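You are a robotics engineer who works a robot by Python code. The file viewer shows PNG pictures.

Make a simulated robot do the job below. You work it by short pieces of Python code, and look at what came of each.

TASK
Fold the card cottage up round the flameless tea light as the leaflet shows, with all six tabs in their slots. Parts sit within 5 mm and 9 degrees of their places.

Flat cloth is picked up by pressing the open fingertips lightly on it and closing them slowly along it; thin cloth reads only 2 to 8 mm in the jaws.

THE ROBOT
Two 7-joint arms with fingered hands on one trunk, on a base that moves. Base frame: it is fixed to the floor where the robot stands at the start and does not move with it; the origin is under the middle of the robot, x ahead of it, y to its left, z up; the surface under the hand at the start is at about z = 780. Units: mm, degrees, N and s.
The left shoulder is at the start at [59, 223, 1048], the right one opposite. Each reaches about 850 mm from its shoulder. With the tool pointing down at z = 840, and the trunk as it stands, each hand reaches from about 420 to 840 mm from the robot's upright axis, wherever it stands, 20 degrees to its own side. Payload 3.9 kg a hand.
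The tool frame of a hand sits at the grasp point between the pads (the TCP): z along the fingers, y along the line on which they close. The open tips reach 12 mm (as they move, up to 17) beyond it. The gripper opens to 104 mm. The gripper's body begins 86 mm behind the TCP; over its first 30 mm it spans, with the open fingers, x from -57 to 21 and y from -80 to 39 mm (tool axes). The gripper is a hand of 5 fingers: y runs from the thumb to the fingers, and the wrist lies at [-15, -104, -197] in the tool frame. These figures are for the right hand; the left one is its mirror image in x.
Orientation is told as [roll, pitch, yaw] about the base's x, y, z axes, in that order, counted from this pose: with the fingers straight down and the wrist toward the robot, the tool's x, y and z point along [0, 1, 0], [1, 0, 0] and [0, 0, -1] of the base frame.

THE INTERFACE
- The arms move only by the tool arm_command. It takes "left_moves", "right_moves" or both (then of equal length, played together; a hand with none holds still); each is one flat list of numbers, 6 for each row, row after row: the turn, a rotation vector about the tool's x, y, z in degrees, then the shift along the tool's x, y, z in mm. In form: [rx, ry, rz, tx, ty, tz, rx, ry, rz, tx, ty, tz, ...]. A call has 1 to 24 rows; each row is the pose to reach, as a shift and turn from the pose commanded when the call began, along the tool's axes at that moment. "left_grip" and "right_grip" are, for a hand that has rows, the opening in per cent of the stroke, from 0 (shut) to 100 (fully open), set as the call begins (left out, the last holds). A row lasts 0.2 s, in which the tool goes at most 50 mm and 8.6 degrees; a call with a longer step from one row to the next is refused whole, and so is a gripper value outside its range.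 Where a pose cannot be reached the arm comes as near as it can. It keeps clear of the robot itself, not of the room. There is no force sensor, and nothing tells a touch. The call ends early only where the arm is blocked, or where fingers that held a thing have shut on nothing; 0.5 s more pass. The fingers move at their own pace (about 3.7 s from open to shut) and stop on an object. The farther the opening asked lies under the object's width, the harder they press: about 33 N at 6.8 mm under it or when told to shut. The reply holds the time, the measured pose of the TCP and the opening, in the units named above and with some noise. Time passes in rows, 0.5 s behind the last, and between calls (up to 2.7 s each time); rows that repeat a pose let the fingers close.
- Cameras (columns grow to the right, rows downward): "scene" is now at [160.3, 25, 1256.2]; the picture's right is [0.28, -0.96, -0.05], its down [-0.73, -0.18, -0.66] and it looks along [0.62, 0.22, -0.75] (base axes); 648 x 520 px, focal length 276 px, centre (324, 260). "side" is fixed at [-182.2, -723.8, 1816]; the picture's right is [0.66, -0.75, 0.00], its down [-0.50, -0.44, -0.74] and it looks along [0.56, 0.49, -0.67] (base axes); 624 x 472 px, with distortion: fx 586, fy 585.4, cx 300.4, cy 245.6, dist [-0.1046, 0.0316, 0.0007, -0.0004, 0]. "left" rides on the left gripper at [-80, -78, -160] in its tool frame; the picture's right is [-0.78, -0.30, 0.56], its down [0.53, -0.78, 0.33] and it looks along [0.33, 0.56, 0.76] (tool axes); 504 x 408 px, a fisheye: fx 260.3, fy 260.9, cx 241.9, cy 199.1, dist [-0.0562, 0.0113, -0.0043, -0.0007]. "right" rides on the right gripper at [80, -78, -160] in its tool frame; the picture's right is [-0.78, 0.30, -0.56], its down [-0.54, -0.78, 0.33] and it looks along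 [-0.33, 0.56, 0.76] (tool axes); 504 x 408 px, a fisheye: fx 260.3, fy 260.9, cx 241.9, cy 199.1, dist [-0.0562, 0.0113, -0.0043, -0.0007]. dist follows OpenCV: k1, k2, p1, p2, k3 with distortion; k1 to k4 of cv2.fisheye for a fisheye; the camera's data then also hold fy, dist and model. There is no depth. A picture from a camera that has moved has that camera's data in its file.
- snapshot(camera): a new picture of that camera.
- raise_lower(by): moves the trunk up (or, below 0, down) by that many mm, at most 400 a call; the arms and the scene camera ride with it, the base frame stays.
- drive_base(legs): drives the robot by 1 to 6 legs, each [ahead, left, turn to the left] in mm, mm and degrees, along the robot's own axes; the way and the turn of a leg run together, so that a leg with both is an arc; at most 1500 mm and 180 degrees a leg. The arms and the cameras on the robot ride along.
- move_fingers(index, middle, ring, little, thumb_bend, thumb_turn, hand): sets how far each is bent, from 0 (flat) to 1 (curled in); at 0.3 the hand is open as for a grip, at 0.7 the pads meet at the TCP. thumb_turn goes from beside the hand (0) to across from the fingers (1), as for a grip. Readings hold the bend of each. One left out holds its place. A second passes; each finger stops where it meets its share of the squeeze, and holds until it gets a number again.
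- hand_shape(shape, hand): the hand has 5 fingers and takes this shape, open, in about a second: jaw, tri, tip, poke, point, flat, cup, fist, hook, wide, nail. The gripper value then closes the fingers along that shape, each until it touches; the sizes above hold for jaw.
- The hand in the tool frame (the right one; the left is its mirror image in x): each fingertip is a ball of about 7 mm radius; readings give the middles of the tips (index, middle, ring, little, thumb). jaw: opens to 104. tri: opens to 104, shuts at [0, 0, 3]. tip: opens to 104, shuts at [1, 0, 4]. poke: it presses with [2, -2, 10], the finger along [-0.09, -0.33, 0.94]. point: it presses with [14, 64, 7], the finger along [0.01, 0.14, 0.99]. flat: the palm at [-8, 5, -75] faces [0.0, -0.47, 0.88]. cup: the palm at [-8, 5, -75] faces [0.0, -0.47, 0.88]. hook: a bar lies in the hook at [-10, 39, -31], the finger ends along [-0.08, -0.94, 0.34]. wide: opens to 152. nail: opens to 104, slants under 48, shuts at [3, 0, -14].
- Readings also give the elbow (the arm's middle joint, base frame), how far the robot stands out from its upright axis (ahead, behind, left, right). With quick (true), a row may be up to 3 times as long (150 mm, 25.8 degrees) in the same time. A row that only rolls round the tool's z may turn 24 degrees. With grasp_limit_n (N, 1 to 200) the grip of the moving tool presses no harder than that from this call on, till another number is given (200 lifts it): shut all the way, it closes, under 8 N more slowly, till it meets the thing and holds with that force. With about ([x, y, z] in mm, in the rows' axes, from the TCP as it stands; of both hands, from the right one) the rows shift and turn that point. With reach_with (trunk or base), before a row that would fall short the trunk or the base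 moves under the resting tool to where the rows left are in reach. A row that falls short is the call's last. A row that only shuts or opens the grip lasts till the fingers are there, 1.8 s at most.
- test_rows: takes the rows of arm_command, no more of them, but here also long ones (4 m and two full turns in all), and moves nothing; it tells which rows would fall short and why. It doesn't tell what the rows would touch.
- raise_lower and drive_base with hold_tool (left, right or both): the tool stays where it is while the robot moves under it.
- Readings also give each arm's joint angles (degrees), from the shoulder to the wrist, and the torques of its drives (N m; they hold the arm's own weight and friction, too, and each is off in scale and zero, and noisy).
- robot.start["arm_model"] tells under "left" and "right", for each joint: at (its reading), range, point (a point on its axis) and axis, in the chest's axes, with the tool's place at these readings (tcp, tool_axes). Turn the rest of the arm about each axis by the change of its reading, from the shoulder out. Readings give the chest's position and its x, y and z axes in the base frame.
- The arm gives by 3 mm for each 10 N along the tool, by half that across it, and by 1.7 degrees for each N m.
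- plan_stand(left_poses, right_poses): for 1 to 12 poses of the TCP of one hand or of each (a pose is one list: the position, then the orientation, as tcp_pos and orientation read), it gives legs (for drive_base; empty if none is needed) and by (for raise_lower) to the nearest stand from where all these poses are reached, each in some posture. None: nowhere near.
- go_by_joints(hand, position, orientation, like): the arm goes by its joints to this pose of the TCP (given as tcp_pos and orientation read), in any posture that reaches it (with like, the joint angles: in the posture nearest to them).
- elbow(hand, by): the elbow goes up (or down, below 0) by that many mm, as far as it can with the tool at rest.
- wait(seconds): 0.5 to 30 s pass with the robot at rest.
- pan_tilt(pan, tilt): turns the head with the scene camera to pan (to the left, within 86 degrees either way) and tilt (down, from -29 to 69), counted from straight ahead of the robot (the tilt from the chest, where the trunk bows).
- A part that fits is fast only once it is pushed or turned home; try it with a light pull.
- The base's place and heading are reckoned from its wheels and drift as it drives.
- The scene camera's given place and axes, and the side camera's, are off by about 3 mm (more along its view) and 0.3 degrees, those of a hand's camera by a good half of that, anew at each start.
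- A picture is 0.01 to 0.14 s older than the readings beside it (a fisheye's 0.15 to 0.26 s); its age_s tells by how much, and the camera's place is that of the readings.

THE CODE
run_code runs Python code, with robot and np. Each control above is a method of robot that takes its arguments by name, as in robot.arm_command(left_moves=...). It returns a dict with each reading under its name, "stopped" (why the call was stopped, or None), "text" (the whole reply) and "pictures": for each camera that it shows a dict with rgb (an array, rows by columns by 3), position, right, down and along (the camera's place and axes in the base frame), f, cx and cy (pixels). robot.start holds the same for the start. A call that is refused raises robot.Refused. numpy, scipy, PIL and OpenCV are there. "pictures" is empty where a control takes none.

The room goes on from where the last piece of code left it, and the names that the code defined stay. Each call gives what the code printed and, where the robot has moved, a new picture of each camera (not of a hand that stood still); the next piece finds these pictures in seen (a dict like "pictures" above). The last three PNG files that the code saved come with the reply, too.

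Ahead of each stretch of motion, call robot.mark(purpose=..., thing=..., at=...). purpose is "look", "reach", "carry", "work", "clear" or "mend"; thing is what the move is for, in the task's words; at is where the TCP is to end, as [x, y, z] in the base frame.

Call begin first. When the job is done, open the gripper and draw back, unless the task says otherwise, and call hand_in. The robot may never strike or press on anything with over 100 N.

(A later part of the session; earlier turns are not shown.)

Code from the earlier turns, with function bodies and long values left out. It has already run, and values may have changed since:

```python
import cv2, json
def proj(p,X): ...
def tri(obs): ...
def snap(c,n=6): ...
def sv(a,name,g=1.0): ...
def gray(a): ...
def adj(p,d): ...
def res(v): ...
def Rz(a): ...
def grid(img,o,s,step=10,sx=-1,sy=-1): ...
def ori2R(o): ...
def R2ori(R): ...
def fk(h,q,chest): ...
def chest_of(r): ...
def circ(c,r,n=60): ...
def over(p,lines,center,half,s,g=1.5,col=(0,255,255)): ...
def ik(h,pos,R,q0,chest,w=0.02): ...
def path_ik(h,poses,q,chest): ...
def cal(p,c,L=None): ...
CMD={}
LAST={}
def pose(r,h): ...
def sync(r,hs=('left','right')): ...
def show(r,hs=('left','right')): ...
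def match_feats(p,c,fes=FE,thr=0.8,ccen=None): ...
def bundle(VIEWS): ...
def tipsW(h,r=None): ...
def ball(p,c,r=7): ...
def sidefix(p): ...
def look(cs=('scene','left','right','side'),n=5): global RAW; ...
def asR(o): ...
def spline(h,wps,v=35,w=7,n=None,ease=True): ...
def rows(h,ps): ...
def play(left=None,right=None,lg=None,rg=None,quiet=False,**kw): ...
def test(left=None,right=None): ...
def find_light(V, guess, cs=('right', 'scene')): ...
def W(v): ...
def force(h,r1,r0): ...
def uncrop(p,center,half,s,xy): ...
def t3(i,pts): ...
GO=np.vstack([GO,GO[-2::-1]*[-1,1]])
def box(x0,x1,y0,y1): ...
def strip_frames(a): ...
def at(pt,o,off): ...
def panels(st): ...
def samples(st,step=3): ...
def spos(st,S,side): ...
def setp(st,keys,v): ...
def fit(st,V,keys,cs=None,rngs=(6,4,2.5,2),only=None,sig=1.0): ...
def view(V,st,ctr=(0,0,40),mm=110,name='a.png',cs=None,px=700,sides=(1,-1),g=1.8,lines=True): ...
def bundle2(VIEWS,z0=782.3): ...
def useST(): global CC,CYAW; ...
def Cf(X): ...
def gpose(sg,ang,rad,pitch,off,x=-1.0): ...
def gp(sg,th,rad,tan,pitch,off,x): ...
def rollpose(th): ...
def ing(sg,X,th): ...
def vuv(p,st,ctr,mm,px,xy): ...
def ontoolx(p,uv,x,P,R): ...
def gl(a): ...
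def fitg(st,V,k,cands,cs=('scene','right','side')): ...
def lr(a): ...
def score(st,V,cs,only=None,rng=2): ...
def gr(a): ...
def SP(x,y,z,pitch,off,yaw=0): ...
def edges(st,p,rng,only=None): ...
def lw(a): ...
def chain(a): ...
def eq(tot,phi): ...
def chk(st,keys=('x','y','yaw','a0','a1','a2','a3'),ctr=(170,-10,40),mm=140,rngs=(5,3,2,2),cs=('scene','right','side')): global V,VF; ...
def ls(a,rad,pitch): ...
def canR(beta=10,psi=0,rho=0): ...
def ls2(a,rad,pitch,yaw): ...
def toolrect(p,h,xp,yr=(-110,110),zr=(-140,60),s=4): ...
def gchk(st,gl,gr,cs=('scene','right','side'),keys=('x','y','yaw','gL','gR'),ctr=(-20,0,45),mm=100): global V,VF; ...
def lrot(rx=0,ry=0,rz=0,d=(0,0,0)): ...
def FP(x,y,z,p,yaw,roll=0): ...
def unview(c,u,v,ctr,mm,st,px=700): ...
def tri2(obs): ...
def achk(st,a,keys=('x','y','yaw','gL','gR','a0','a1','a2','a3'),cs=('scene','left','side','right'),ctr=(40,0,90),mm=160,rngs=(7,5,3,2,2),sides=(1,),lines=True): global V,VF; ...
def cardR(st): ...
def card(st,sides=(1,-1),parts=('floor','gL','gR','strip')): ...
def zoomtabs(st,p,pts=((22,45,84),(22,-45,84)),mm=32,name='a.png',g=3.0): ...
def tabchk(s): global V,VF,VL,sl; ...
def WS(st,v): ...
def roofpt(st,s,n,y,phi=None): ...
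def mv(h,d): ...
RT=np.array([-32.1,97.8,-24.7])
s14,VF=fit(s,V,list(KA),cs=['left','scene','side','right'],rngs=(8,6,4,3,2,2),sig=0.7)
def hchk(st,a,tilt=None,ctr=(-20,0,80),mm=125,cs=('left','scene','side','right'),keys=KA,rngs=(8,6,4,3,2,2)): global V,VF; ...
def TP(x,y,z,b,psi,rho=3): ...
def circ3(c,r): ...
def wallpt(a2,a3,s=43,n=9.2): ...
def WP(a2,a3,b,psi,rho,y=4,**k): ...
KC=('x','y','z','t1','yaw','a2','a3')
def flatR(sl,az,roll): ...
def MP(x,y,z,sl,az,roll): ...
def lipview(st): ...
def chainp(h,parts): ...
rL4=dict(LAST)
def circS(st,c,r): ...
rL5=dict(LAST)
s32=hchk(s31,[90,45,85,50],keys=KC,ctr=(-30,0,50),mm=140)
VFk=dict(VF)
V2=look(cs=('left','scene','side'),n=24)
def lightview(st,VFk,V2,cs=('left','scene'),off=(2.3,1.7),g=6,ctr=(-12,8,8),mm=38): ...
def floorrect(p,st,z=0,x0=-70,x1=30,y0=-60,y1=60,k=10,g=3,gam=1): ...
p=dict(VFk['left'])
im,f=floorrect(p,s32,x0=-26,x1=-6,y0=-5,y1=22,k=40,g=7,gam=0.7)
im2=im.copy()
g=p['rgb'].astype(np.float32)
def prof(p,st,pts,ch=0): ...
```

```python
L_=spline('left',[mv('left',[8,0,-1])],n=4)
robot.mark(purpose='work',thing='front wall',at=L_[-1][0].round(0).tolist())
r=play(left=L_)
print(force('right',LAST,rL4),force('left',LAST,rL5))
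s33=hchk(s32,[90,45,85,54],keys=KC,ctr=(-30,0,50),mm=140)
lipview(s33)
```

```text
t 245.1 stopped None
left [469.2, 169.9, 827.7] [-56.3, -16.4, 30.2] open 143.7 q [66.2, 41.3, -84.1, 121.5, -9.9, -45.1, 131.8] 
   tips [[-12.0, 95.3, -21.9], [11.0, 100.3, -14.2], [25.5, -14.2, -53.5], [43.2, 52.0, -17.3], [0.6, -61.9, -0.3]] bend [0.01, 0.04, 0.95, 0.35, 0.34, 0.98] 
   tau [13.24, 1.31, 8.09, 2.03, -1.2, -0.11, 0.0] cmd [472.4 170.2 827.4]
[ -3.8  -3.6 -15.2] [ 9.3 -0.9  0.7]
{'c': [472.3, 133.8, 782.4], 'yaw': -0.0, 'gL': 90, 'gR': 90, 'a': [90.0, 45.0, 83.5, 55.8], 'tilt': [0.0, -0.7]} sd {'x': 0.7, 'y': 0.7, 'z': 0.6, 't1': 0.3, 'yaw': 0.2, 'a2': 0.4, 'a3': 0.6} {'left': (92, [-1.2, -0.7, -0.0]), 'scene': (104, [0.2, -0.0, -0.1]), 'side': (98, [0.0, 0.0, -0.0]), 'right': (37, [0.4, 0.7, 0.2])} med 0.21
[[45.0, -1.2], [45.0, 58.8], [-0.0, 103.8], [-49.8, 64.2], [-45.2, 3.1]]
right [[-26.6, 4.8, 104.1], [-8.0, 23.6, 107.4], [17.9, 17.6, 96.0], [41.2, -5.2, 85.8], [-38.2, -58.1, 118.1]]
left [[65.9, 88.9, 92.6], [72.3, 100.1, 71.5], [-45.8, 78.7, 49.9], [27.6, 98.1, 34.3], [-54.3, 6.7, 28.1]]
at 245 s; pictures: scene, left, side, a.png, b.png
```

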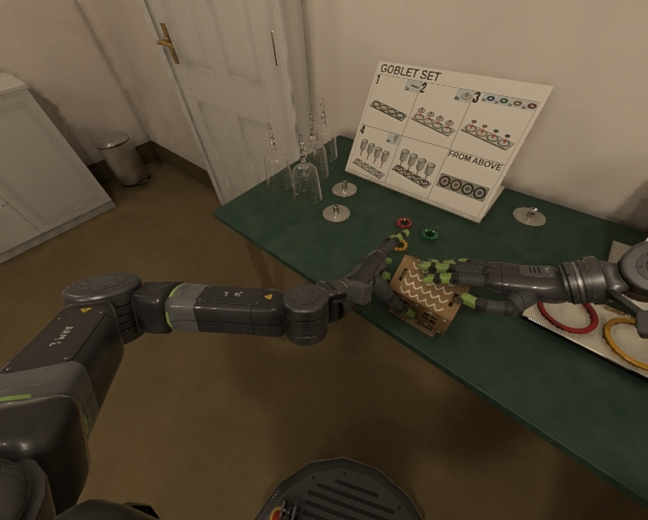

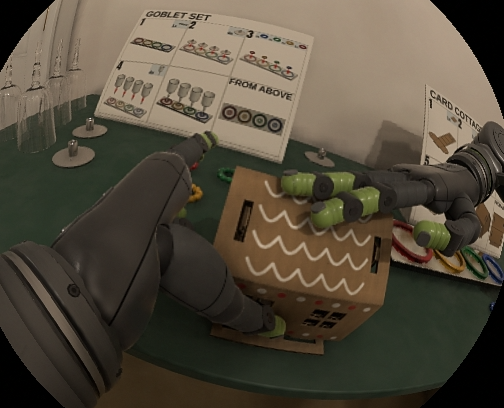

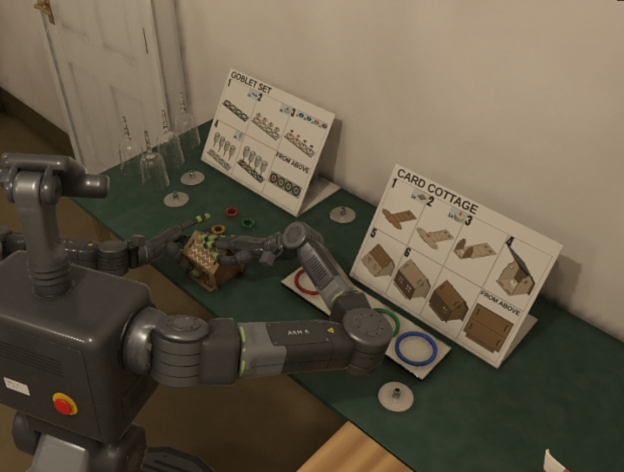

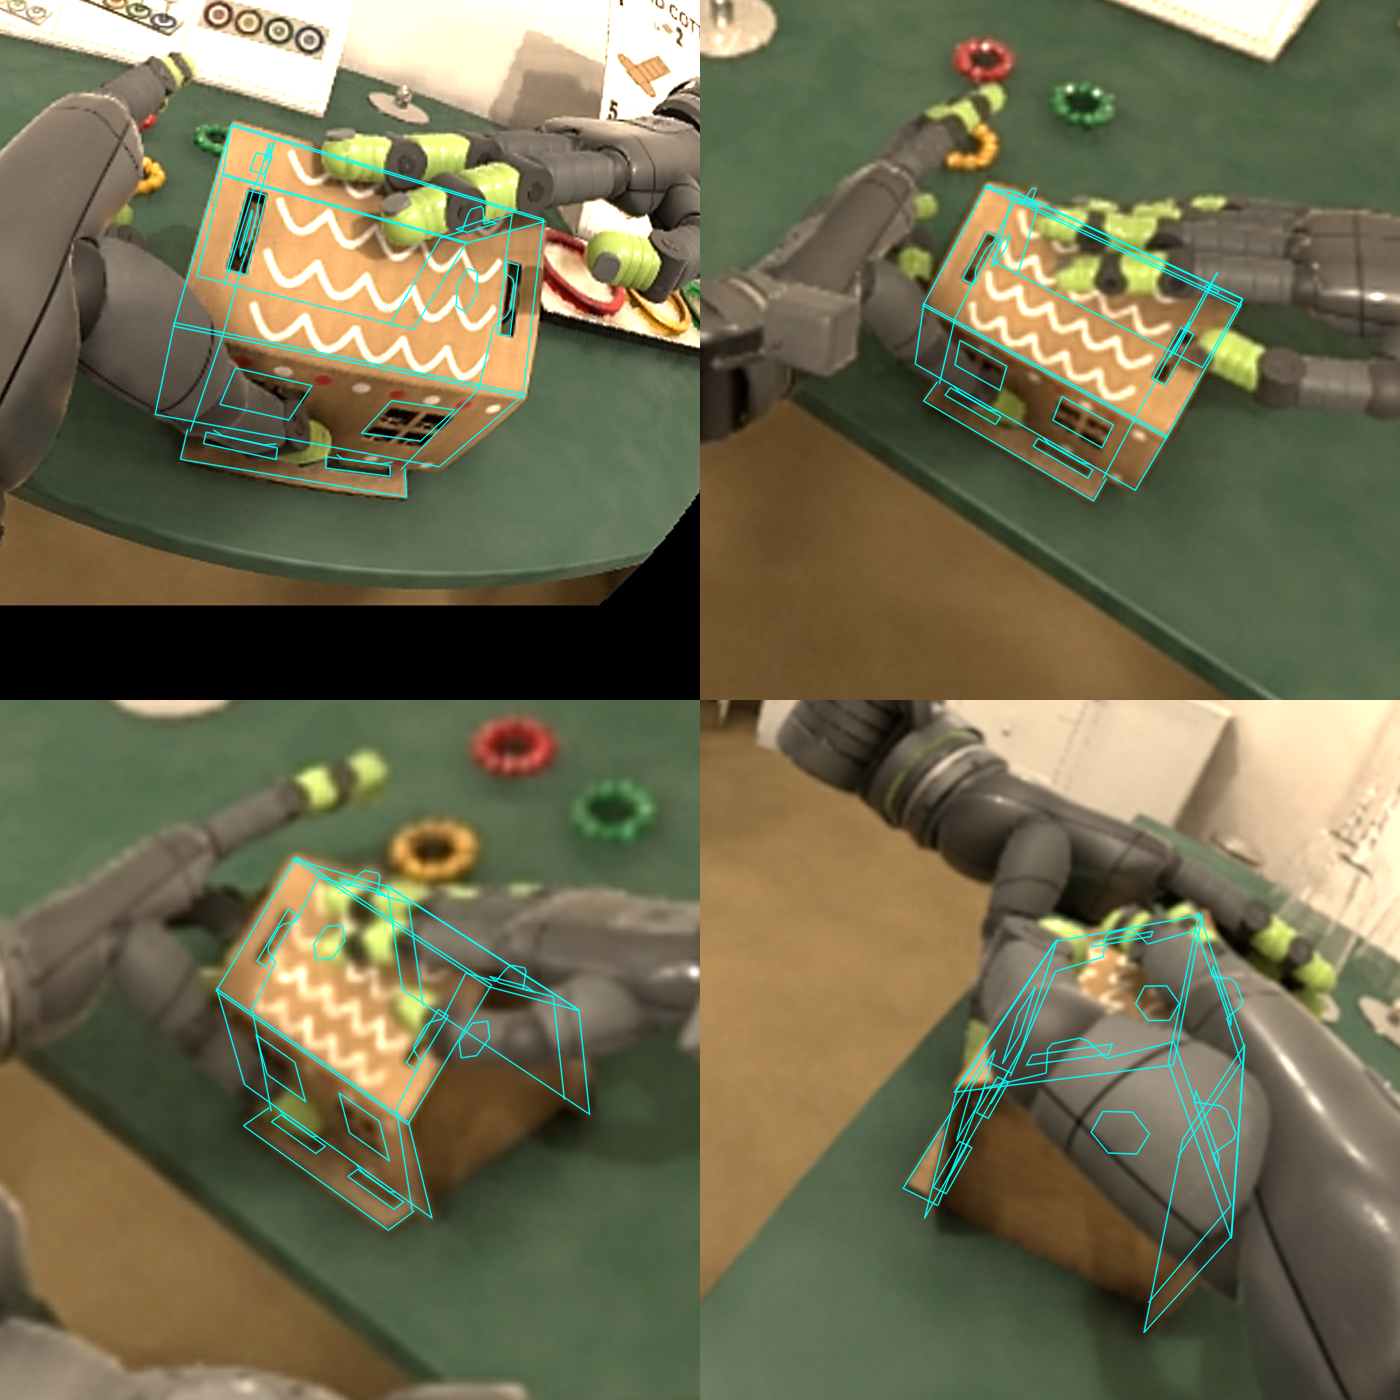

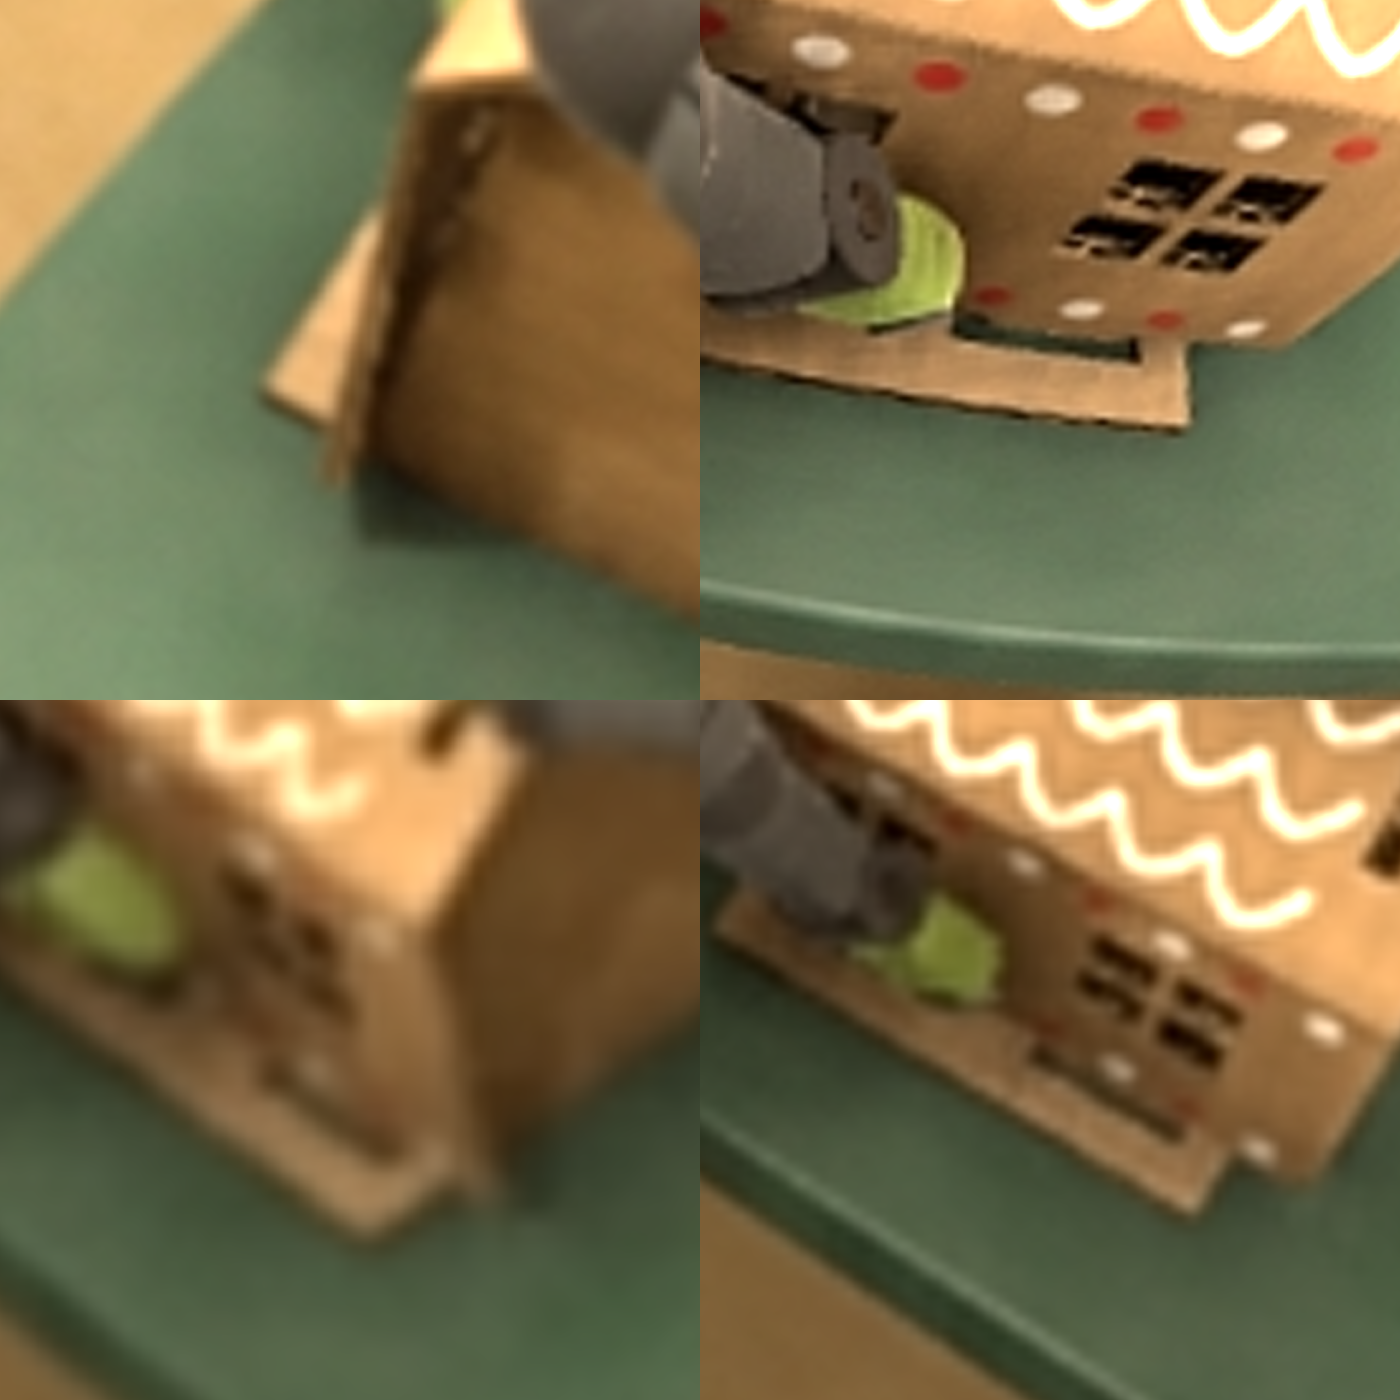

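```python
L_=spline('left',[mv('left',[2,0,-16])],n=6)
robot.mark(purpose='work',thing='front wall tabs into the floor slots',at=L_[-1][0].round(0).tolist())
r=play(left=L_)
print(force('right',LAST,rL4),force('left',LAST,rL5))
s34=hchk(s33,[90,45,89,46],keys=KC,ctr=(-30,0,50),mm=140)
lipview(s34)
```

```text
t 246.8 stopped None
left [471.7, 168.5, 812.7] [-56.3, -16.4, 30.1] open 143.7 q [64.0, 40.6, -83.8, 119.8, -12.3, -43.7, 132.4] 
   tips [[-12.0, 95.3, -21.9], [11.0, 100.3, -14.2], [25.5, -14.2, -53.5], [43.2, 52.0, -17.3], [-2.7, -62.7, 0.8]] bend [0.01, 0.04, 0.95, 0.35, 0.35, 0.96] 
   tau [11.31, 1.5, 6.91, 1.96, -1.07, -0.31, -0.21] cmd [474.4 170.2 811.4]
[ -3.9  -3.  -14.1] [ 7.8 -0.4 -1.4]
{'c': [473.0, 133.0, 782.8], 'yaw': 0.2, 'gL': 90, 'gR': 90, 'a': [90.0, 45.0, 84.4, 54.1], 'tilt': [0.0, -1.8]} sd {'x': 0.8, 'y': 0.6, 'z': 0.6, 't1': 0.3, 'yaw': 0.2, 'a2': 0.4, 'a3': 0.6} {'left': (89, [-1.2, -0.3, -0.1]), 'scene': (94, [0.0, -0.4, -0.0]), 'side': (82, [0.0, -0.1, -0.0]), 'right': (35, [1.1, 5.4, 0.2])} med 0.27
[[45.0, -1.2], [45.0, 58.8], [-0.0, 103.8], [-49.2, 63.4], [-45.4, 2.2]]
right [[-25.8, 5.2, 103.6], [-5.6, 23.7, 107.3], [18.1, 18.2, 95.2], [41.7, -5.1, 84.0], [-39.7, -56.7, 118.7]]
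left [[69.3, 88.0, 75.9], [75.4, 99.2, 54.7], [-43.2, 78.4, 35.3], [30.0, 97.3, 18.4], [-52.2, 3.4, 15.5]]
at 247 s; pictures: scene, left, side, a.png, b.png
```

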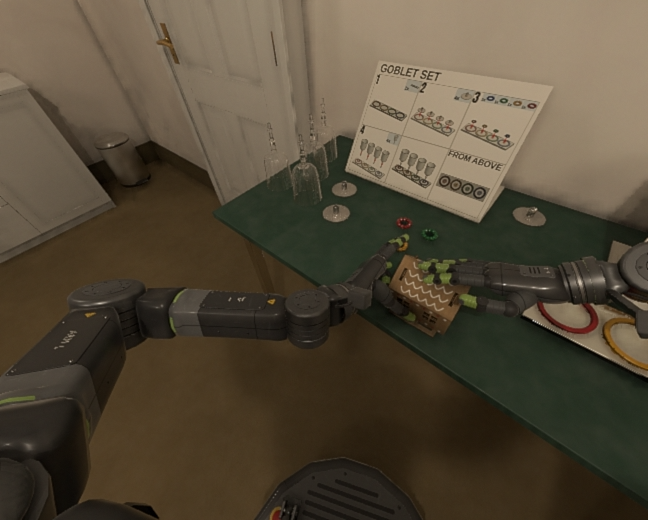

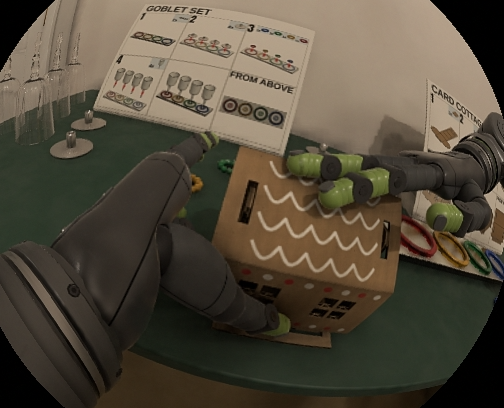

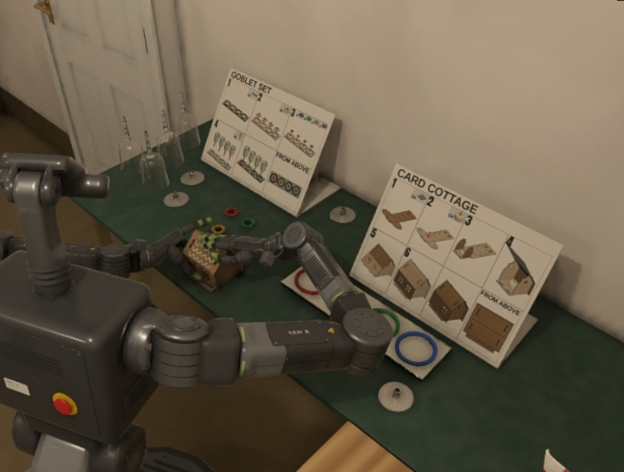

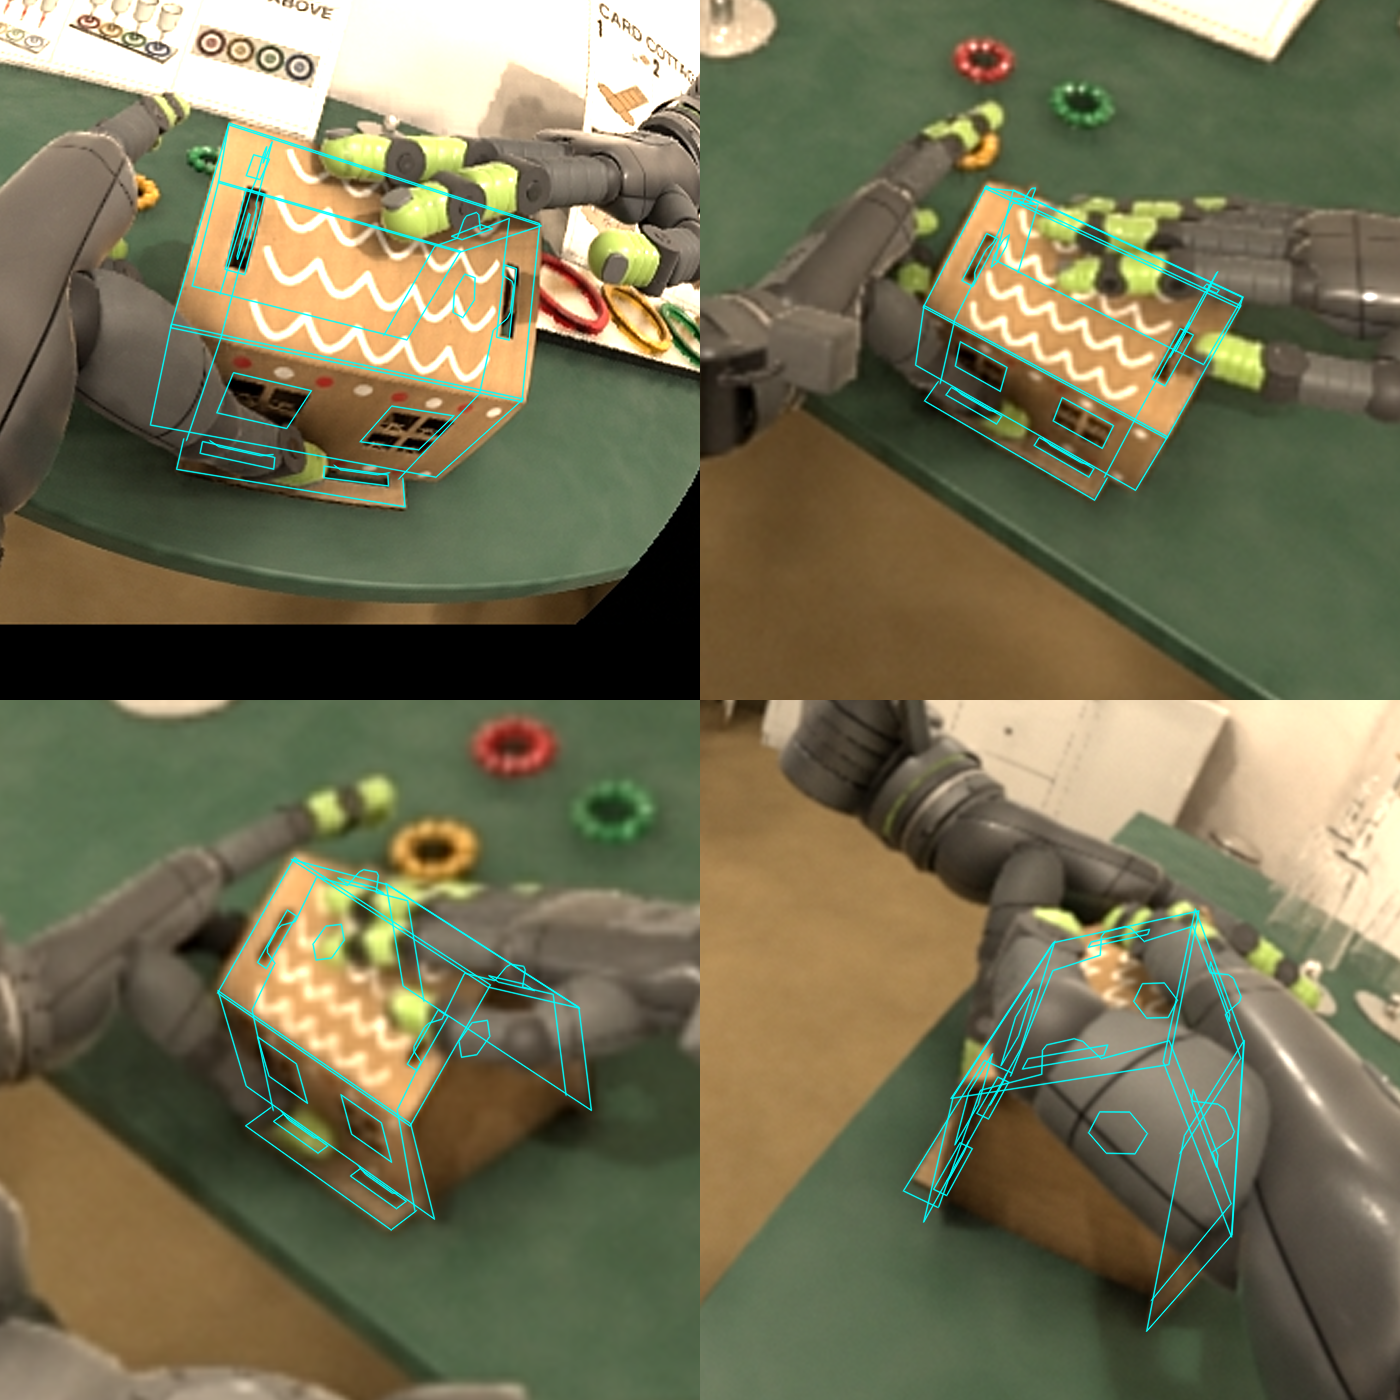

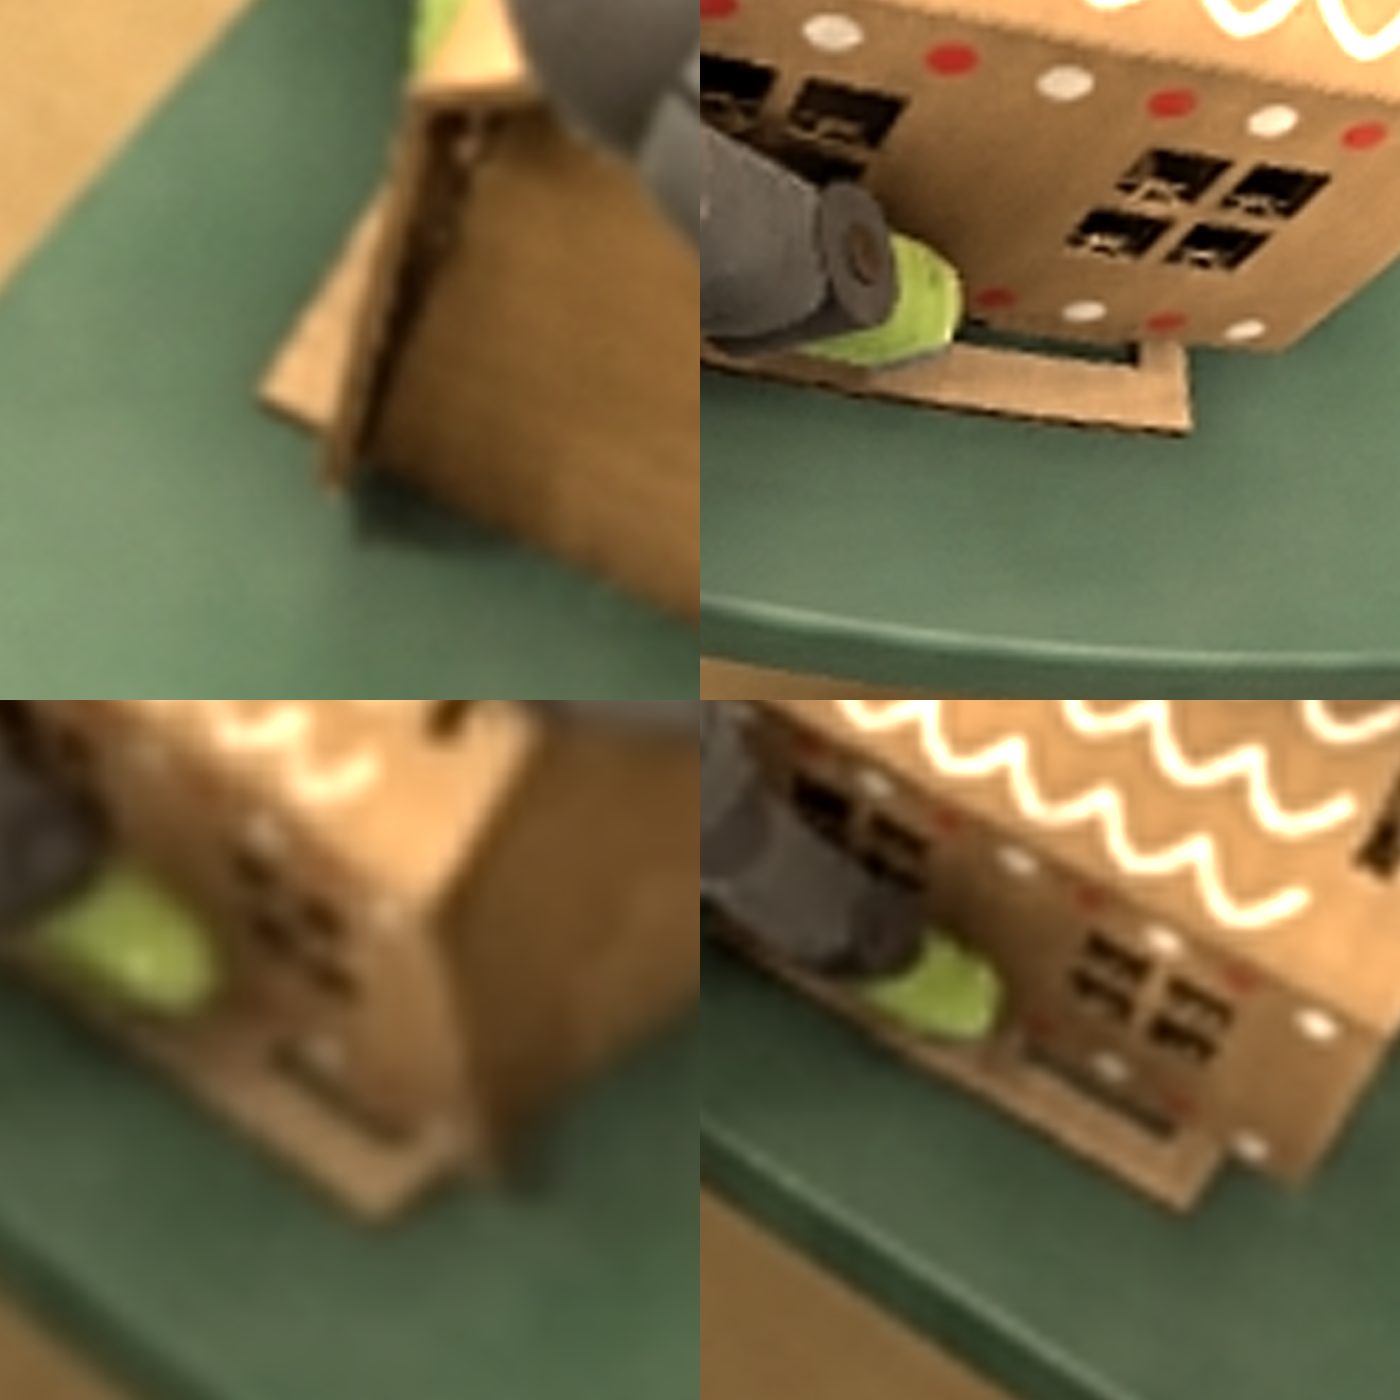

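```python
robot.mark(purpose='work',thing='front roof onto its tabs, front wall tabs into the floor slots',at=CMD['right'][0].round(0).tolist())
r=robot.move_fingers(index=0.16,hand='right'); show(r)
print(force('right',LAST,rL4),force('left',LAST,rL5))
s35=hchk(s34,[90,45,88,48],tilt=0,keys=KC,ctr=(-30,0,50),mm=140)
lipview(s35)
```

```text
t 248.1 stopped None
left [471.7, 168.5, 812.7] [-56.3, -16.4, 30.2] open 143.6 q [64.0, 40.6, -83.8, 119.8, -12.3, -43.8, 132.4] 
   tips [[-12.0, 95.3, -21.9], [11.0, 100.3, -14.2], [25.5, -14.2, -53.5], [43.2, 52.0, -17.3], [-2.7, -62.7, 0.8]] bend [0.01, 0.04, 0.95, 0.35, 0.35, 0.96] 
   tau [11.39, 1.28, 6.89, 1.9, -1.1, -0.32, -0.2] cmd [474.4 170.2 811.4]
right [454.2, 56.1, 829.4] [19.3, -18.2, 94.7] open 49.9 q [74.5, 57.4, -71.1, 102.9, 126.0, -54.8, -41.8] 
   tips [[11.1, 85.7, -12.6], [-8.5, 113.4, -30.2], [-32.9, 103.0, -30.8], [-54.4, 75.9, -36.1], [41.7, 43.2, -49.7]] bend [0.09, 0.0, 0.0, 0.0, 0.99, 0.03] 
   tau [6.58, 3.98, -0.59, 1.05, -1.23, -1.53, 0.19] cmd [452.4  54.1 821.6]
[ -2.9  -2.8 -15.1] [ 8.5 -0.7 -1.5]
{'c': [472.7, 133.0, 782.7], 'yaw': 0.2, 'gL': 90, 'gR': 90, 'a': [90.0, 45.0, 84.3, 54.6], 'tilt': [0.0, -1.1]} sd {'x': 0.8, 'y': 0.6, 'z': 0.6, 't1': 0.3, 'yaw': 0.2, 'a2': 0.4, 'a3': 0.6} {'left': (90, [-1.1, -0.2, 0.1]), 'scene': (88, [0.0, -0.4, 0.0]), 'side': (75, [-0.0, -0.1, -0.0]), 'right': (44, [0.9, 3.5, -0.1])} med 0.25
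[[45.0, -1.2], [45.0, 58.8], [-0.0, 103.8], [-49.2, 63.5], [-45.0, 2.3]]
right [[-29.3, -1.0, 88.8], [-6.5, 24.0, 106.6], [17.0, 18.3, 95.8], [40.7, -5.0, 84.9], [-41.1, -56.5, 118.7]]
left [[68.7, 88.1, 76.8], [75.0, 99.3, 55.6], [-43.3, 78.4, 35.0], [30.0, 97.4, 18.8], [-52.0, 3.4, 15.0]]
at 248 s; pictures: scene, side, a.png, b.png
```

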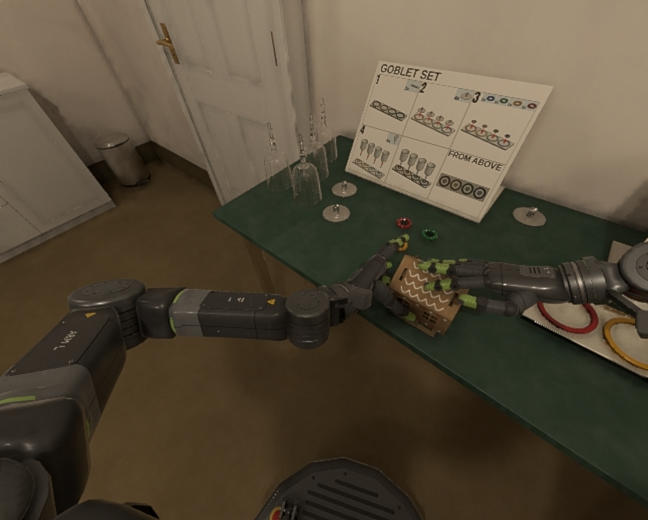

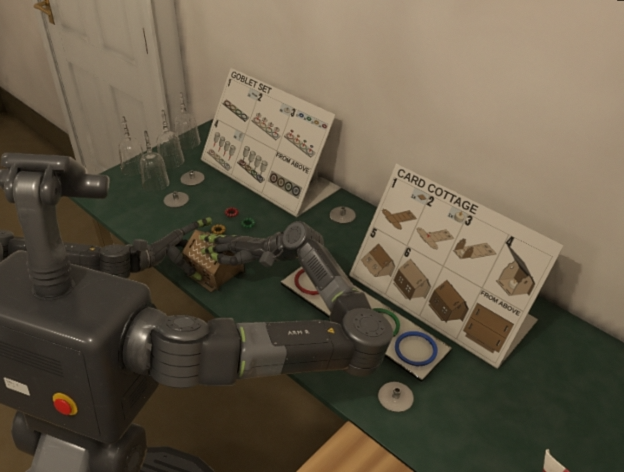

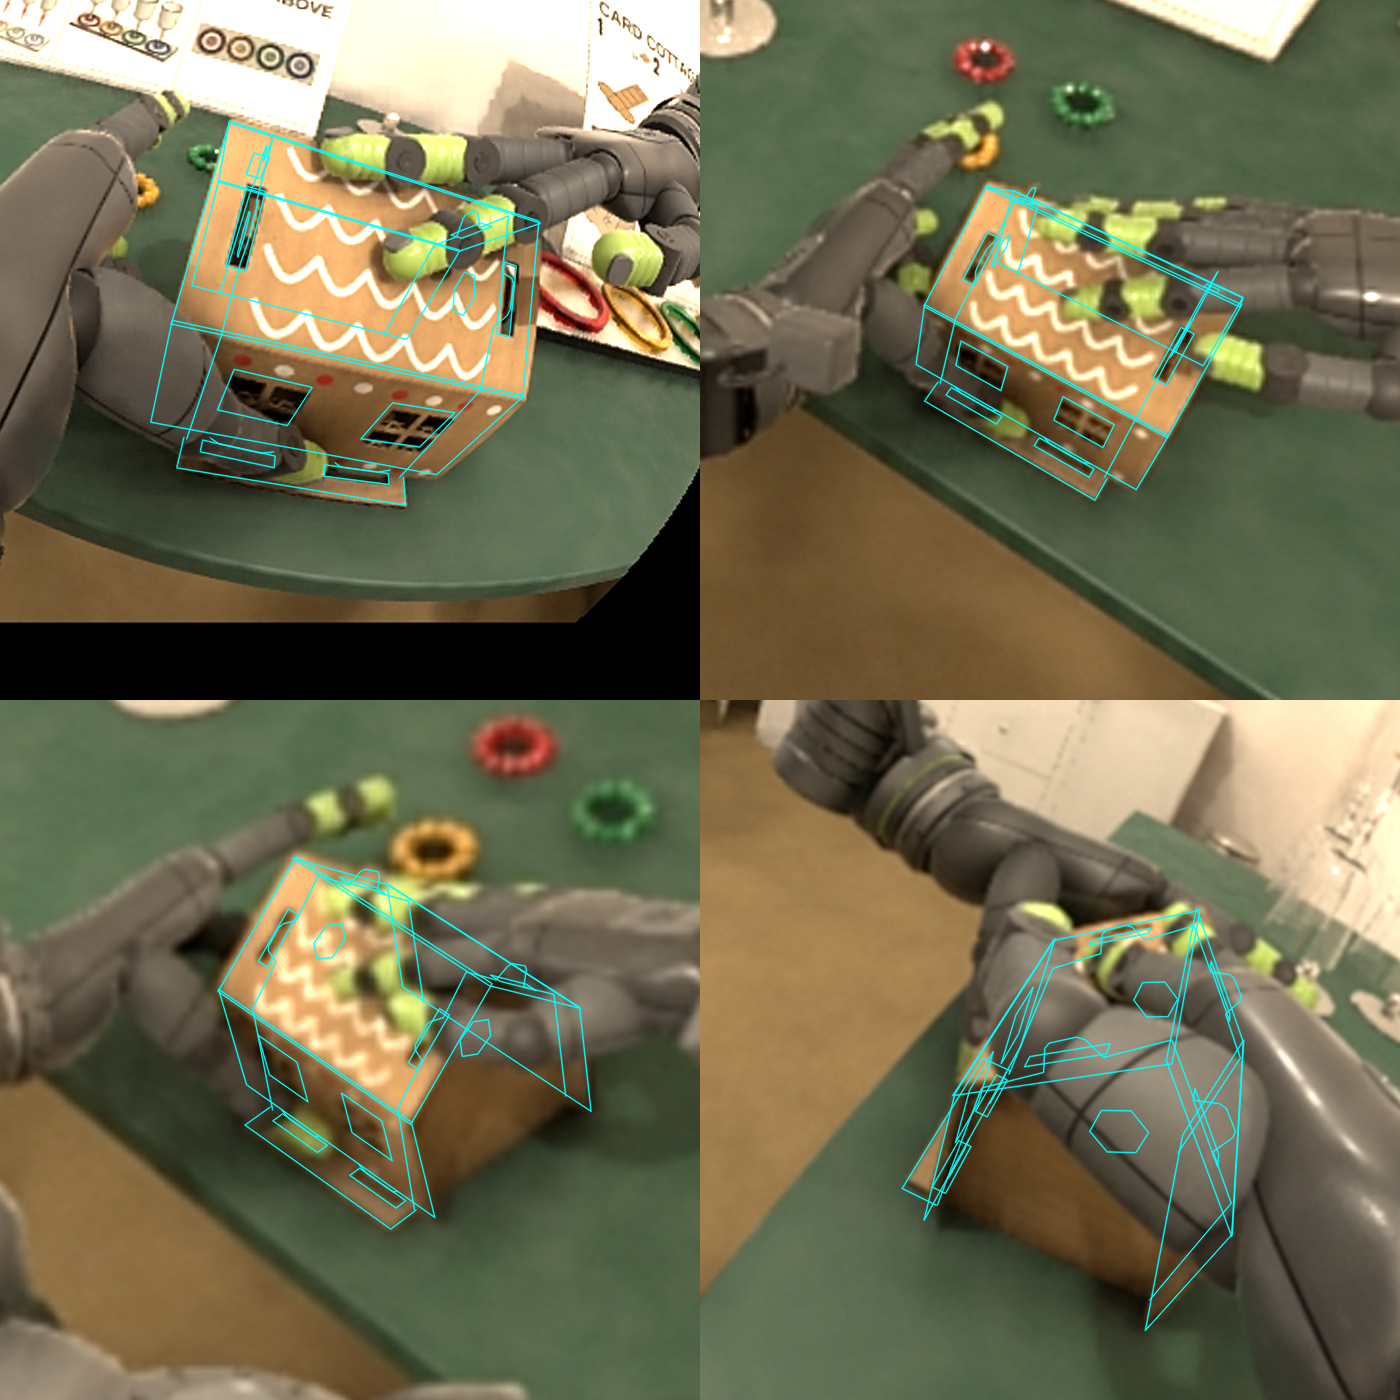

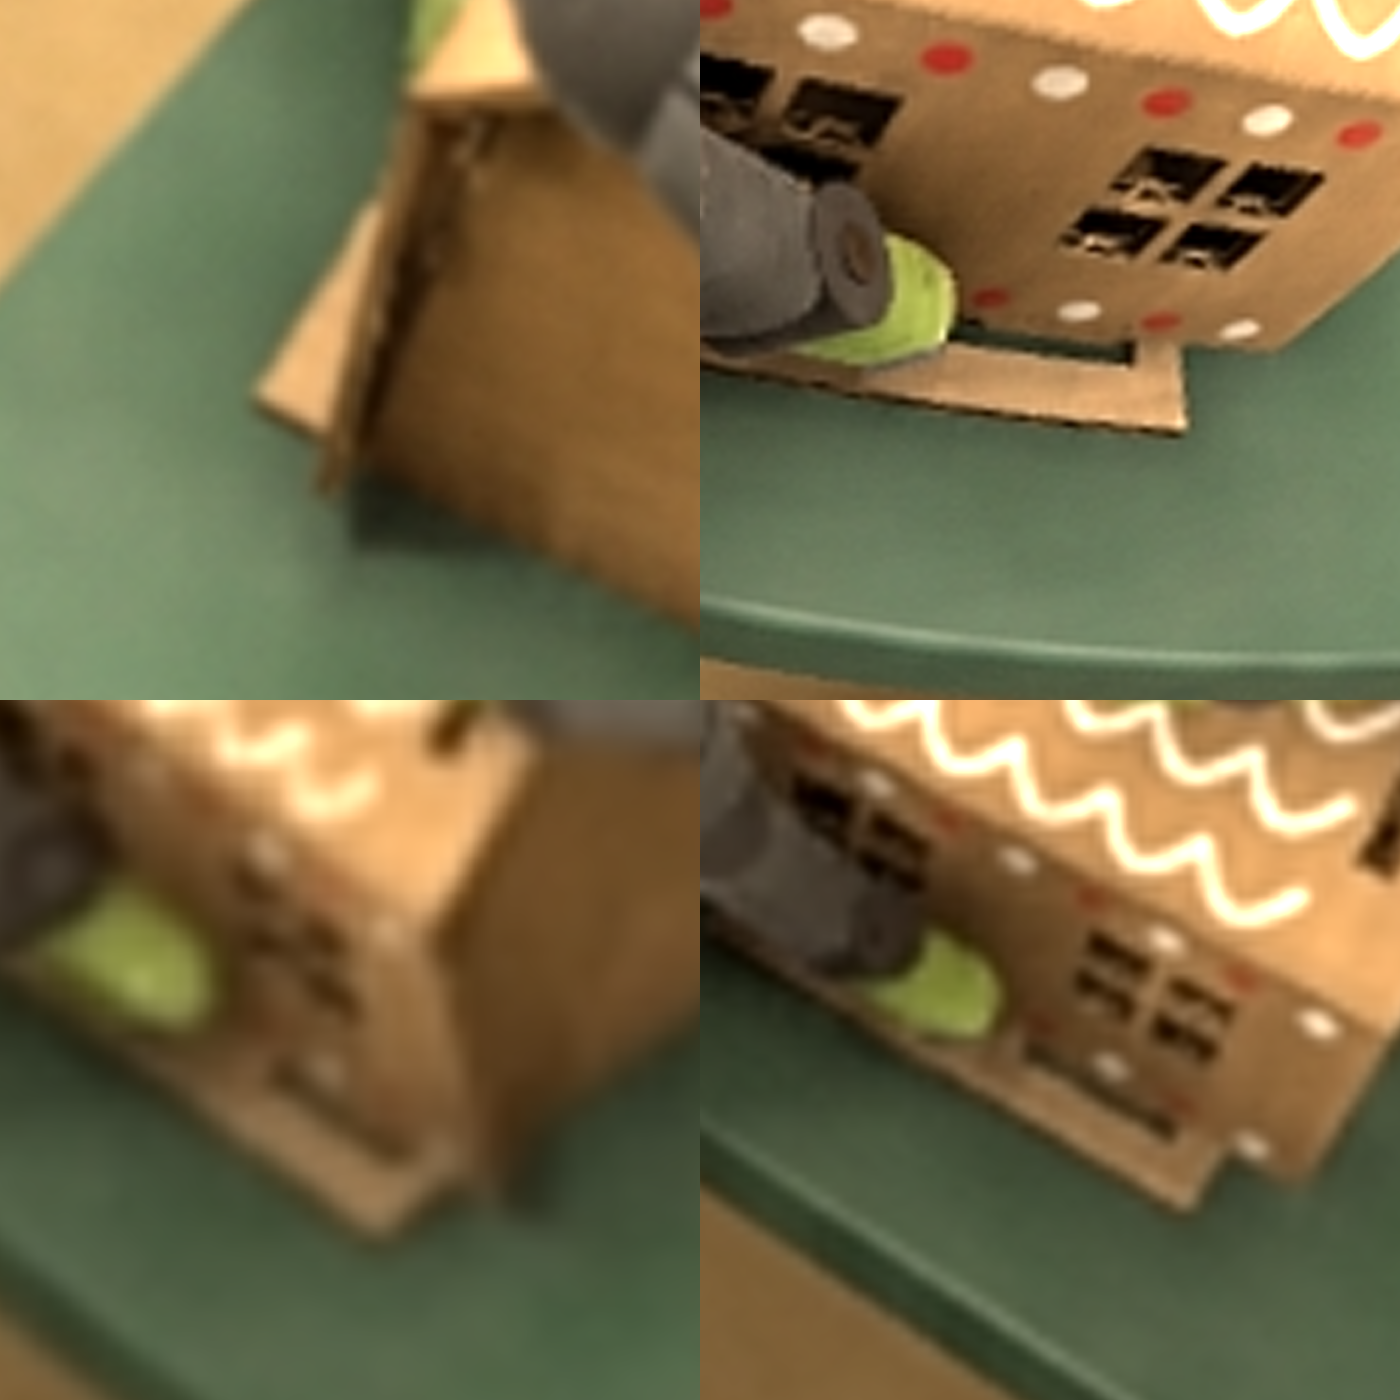

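```python
p=dict(VF['left']); p['rgb']=snap('left',16)['rgb']
zoomtabs(s35,p,pts=((-24,45,84),(-24,-45,84)),mm=24,g=2.4)
print(GO)
```

```text
[[ 43.    0. ]
 [ 43.   59. ]
 [ 27.8  74.2]
 [ 30.3  82. ]
 [ 29.8  84.3]
 [ 23.5  90. ]
 [ 21.   90.4]
 [ 14.3  87.7]
 [  0.  102.2]
 [-14.3  87.7]
 [-21.   90.4]
 [-23.5  90. ]
 [-29.8  84.3]
 [-30.3  82. ]
 [-27.8  74.2]
 [-43.   59. ]
 [-43.    0. ]]
at 248 s; pictures: a.png
```

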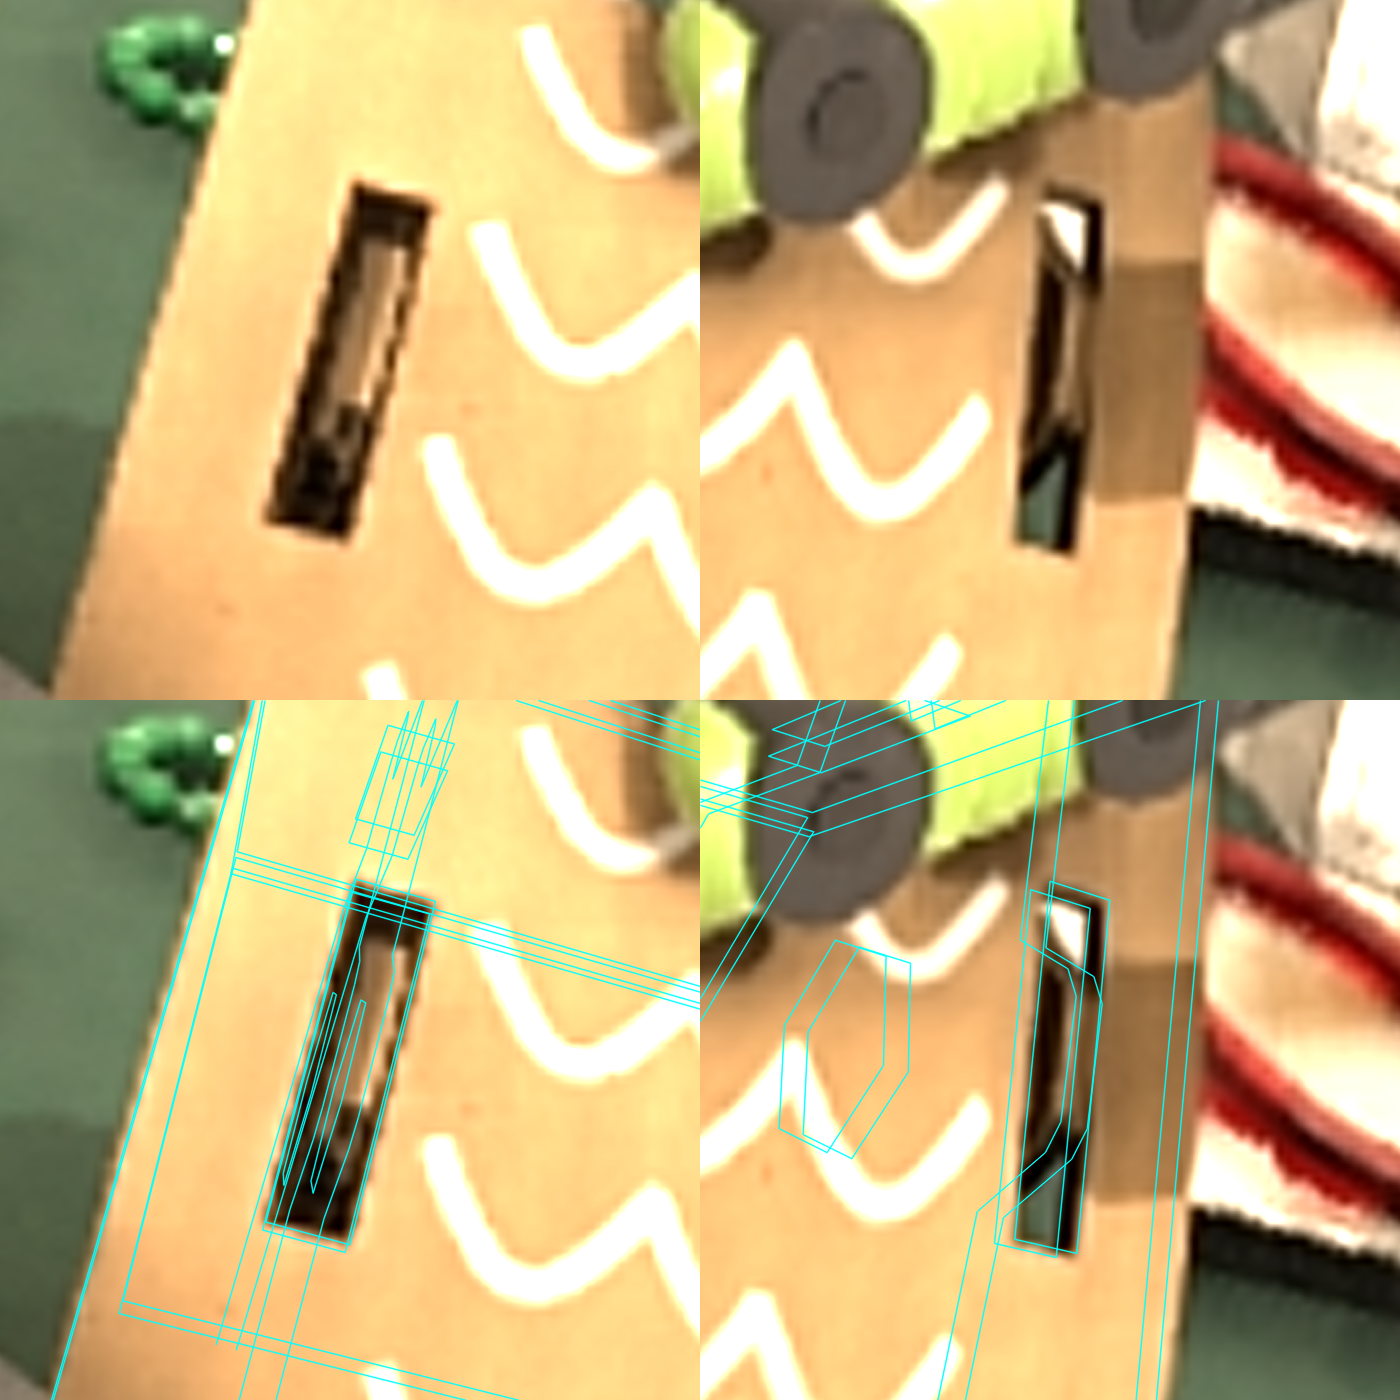

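```python
pr=CMD['right'][0]+CMD['right'][1]@RT
R_=spline('right',[at(pr+np.array([-3,0,-5]),[11,-16,95],RT)],n=5)
L_=spline('left',[mv('left',[-0.5,0,-2])],n=5)
robot.mark(purpose='work',thing='front roof onto its tabs, front wall tabs into the floor slots',at=R_[-1][0].round(0).tolist())
r=play(left=L_,right=R_)
print(force('right',LAST,rL4),force('left',LAST,rL5))
s36=hchk(s35,[90,45,88,48],tilt=0,keys=KC,ctr=(-30,0,50),mm=140)
lipview(s36)
```

```text
t 249.6 stopped None
left [471.4, 169.1, 811.9] [-56.3, -16.5, 30.3] open 142.3 q [63.5, 40.4, -83.7, 119.5, -13.0, -43.8, 132.5] 
   tips [[-12.0, 95.3, -21.9], [11.0, 100.3, -14.2], [25.5, -14.2, -53.5], [43.2, 52.0, -17.3], [-1.2, -60.9, 1.2]] bend [0.01, 0.04, 0.95, 0.35, 0.35, 0.96] 
   tau [11.75, 1.81, 6.95, 2.59, -0.96, -0.24, -0.18] cmd [473.9 170.2 809.4]
right [454.3, 57.7, 821.6] [10.4, -18.8, 94.5] open 51.0 q [73.7, 60.5, -72.0, 110.0, 117.5, -46.0, -39.8] 
   tips [[10.4, 87.3, -13.1], [-10.0, 113.8, -29.7], [-35.0, 104.8, -33.2], [-54.4, 75.9, -36.1], [47.7, 42.6, -48.2]] bend [0.09, 0.0, 0.0, 0.0, 1.0, 0.04] 
   tau [4.33, 4.84, -2.32, 1.5, -1.37, -2.15, 0.07] cmd [451.6  55.9 810.9]
[ -2.7  -2.  -20.1] [ 5.4  0.3 -0.4]
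{'c': [474.9, 133.7, 783.1], 'yaw': 0.6, 'gL': 90, 'gR': 90, 'a': [90.0, 45.0, 87.0, 50.4], 'tilt': [0.0, -0.8]} sd {'x': 0.6, 'y': 0.7, 'z': 0.7, 't1': 0.3, 'yaw': 0.2, 'a2': 0.4, 'a3': 0.6} {'left': (84, [-0.8, 0.6, -0.5]), 'scene': (82, [0.4, -0.2, 0.1]), 'side': (81, [0.1, 0.1, -0.0]), 'right': (53, [0.0, -0.4, 0.3])} med 0.29
[[45.0, -1.2], [45.0, 58.8], [-0.0, 103.8], [-47.3, 61.2], [-44.7, -0.0]]
right [[-33.4, 1.5, 81.2], [-11.5, 24.0, 101.3], [14.2, 17.5, 97.1], [35.4, -8.3, 86.8], [-59.6, -56.1, 106.2]]
left [[66.2, 87.6, 76.2], [72.7, 98.8, 55.1], [-45.6, 78.5, 33.6], [28.0, 97.2, 18.0], [-53.0, 5.1, 12.7]]
at 250 s; pictures: scene, right, side, a.png, b.png
```

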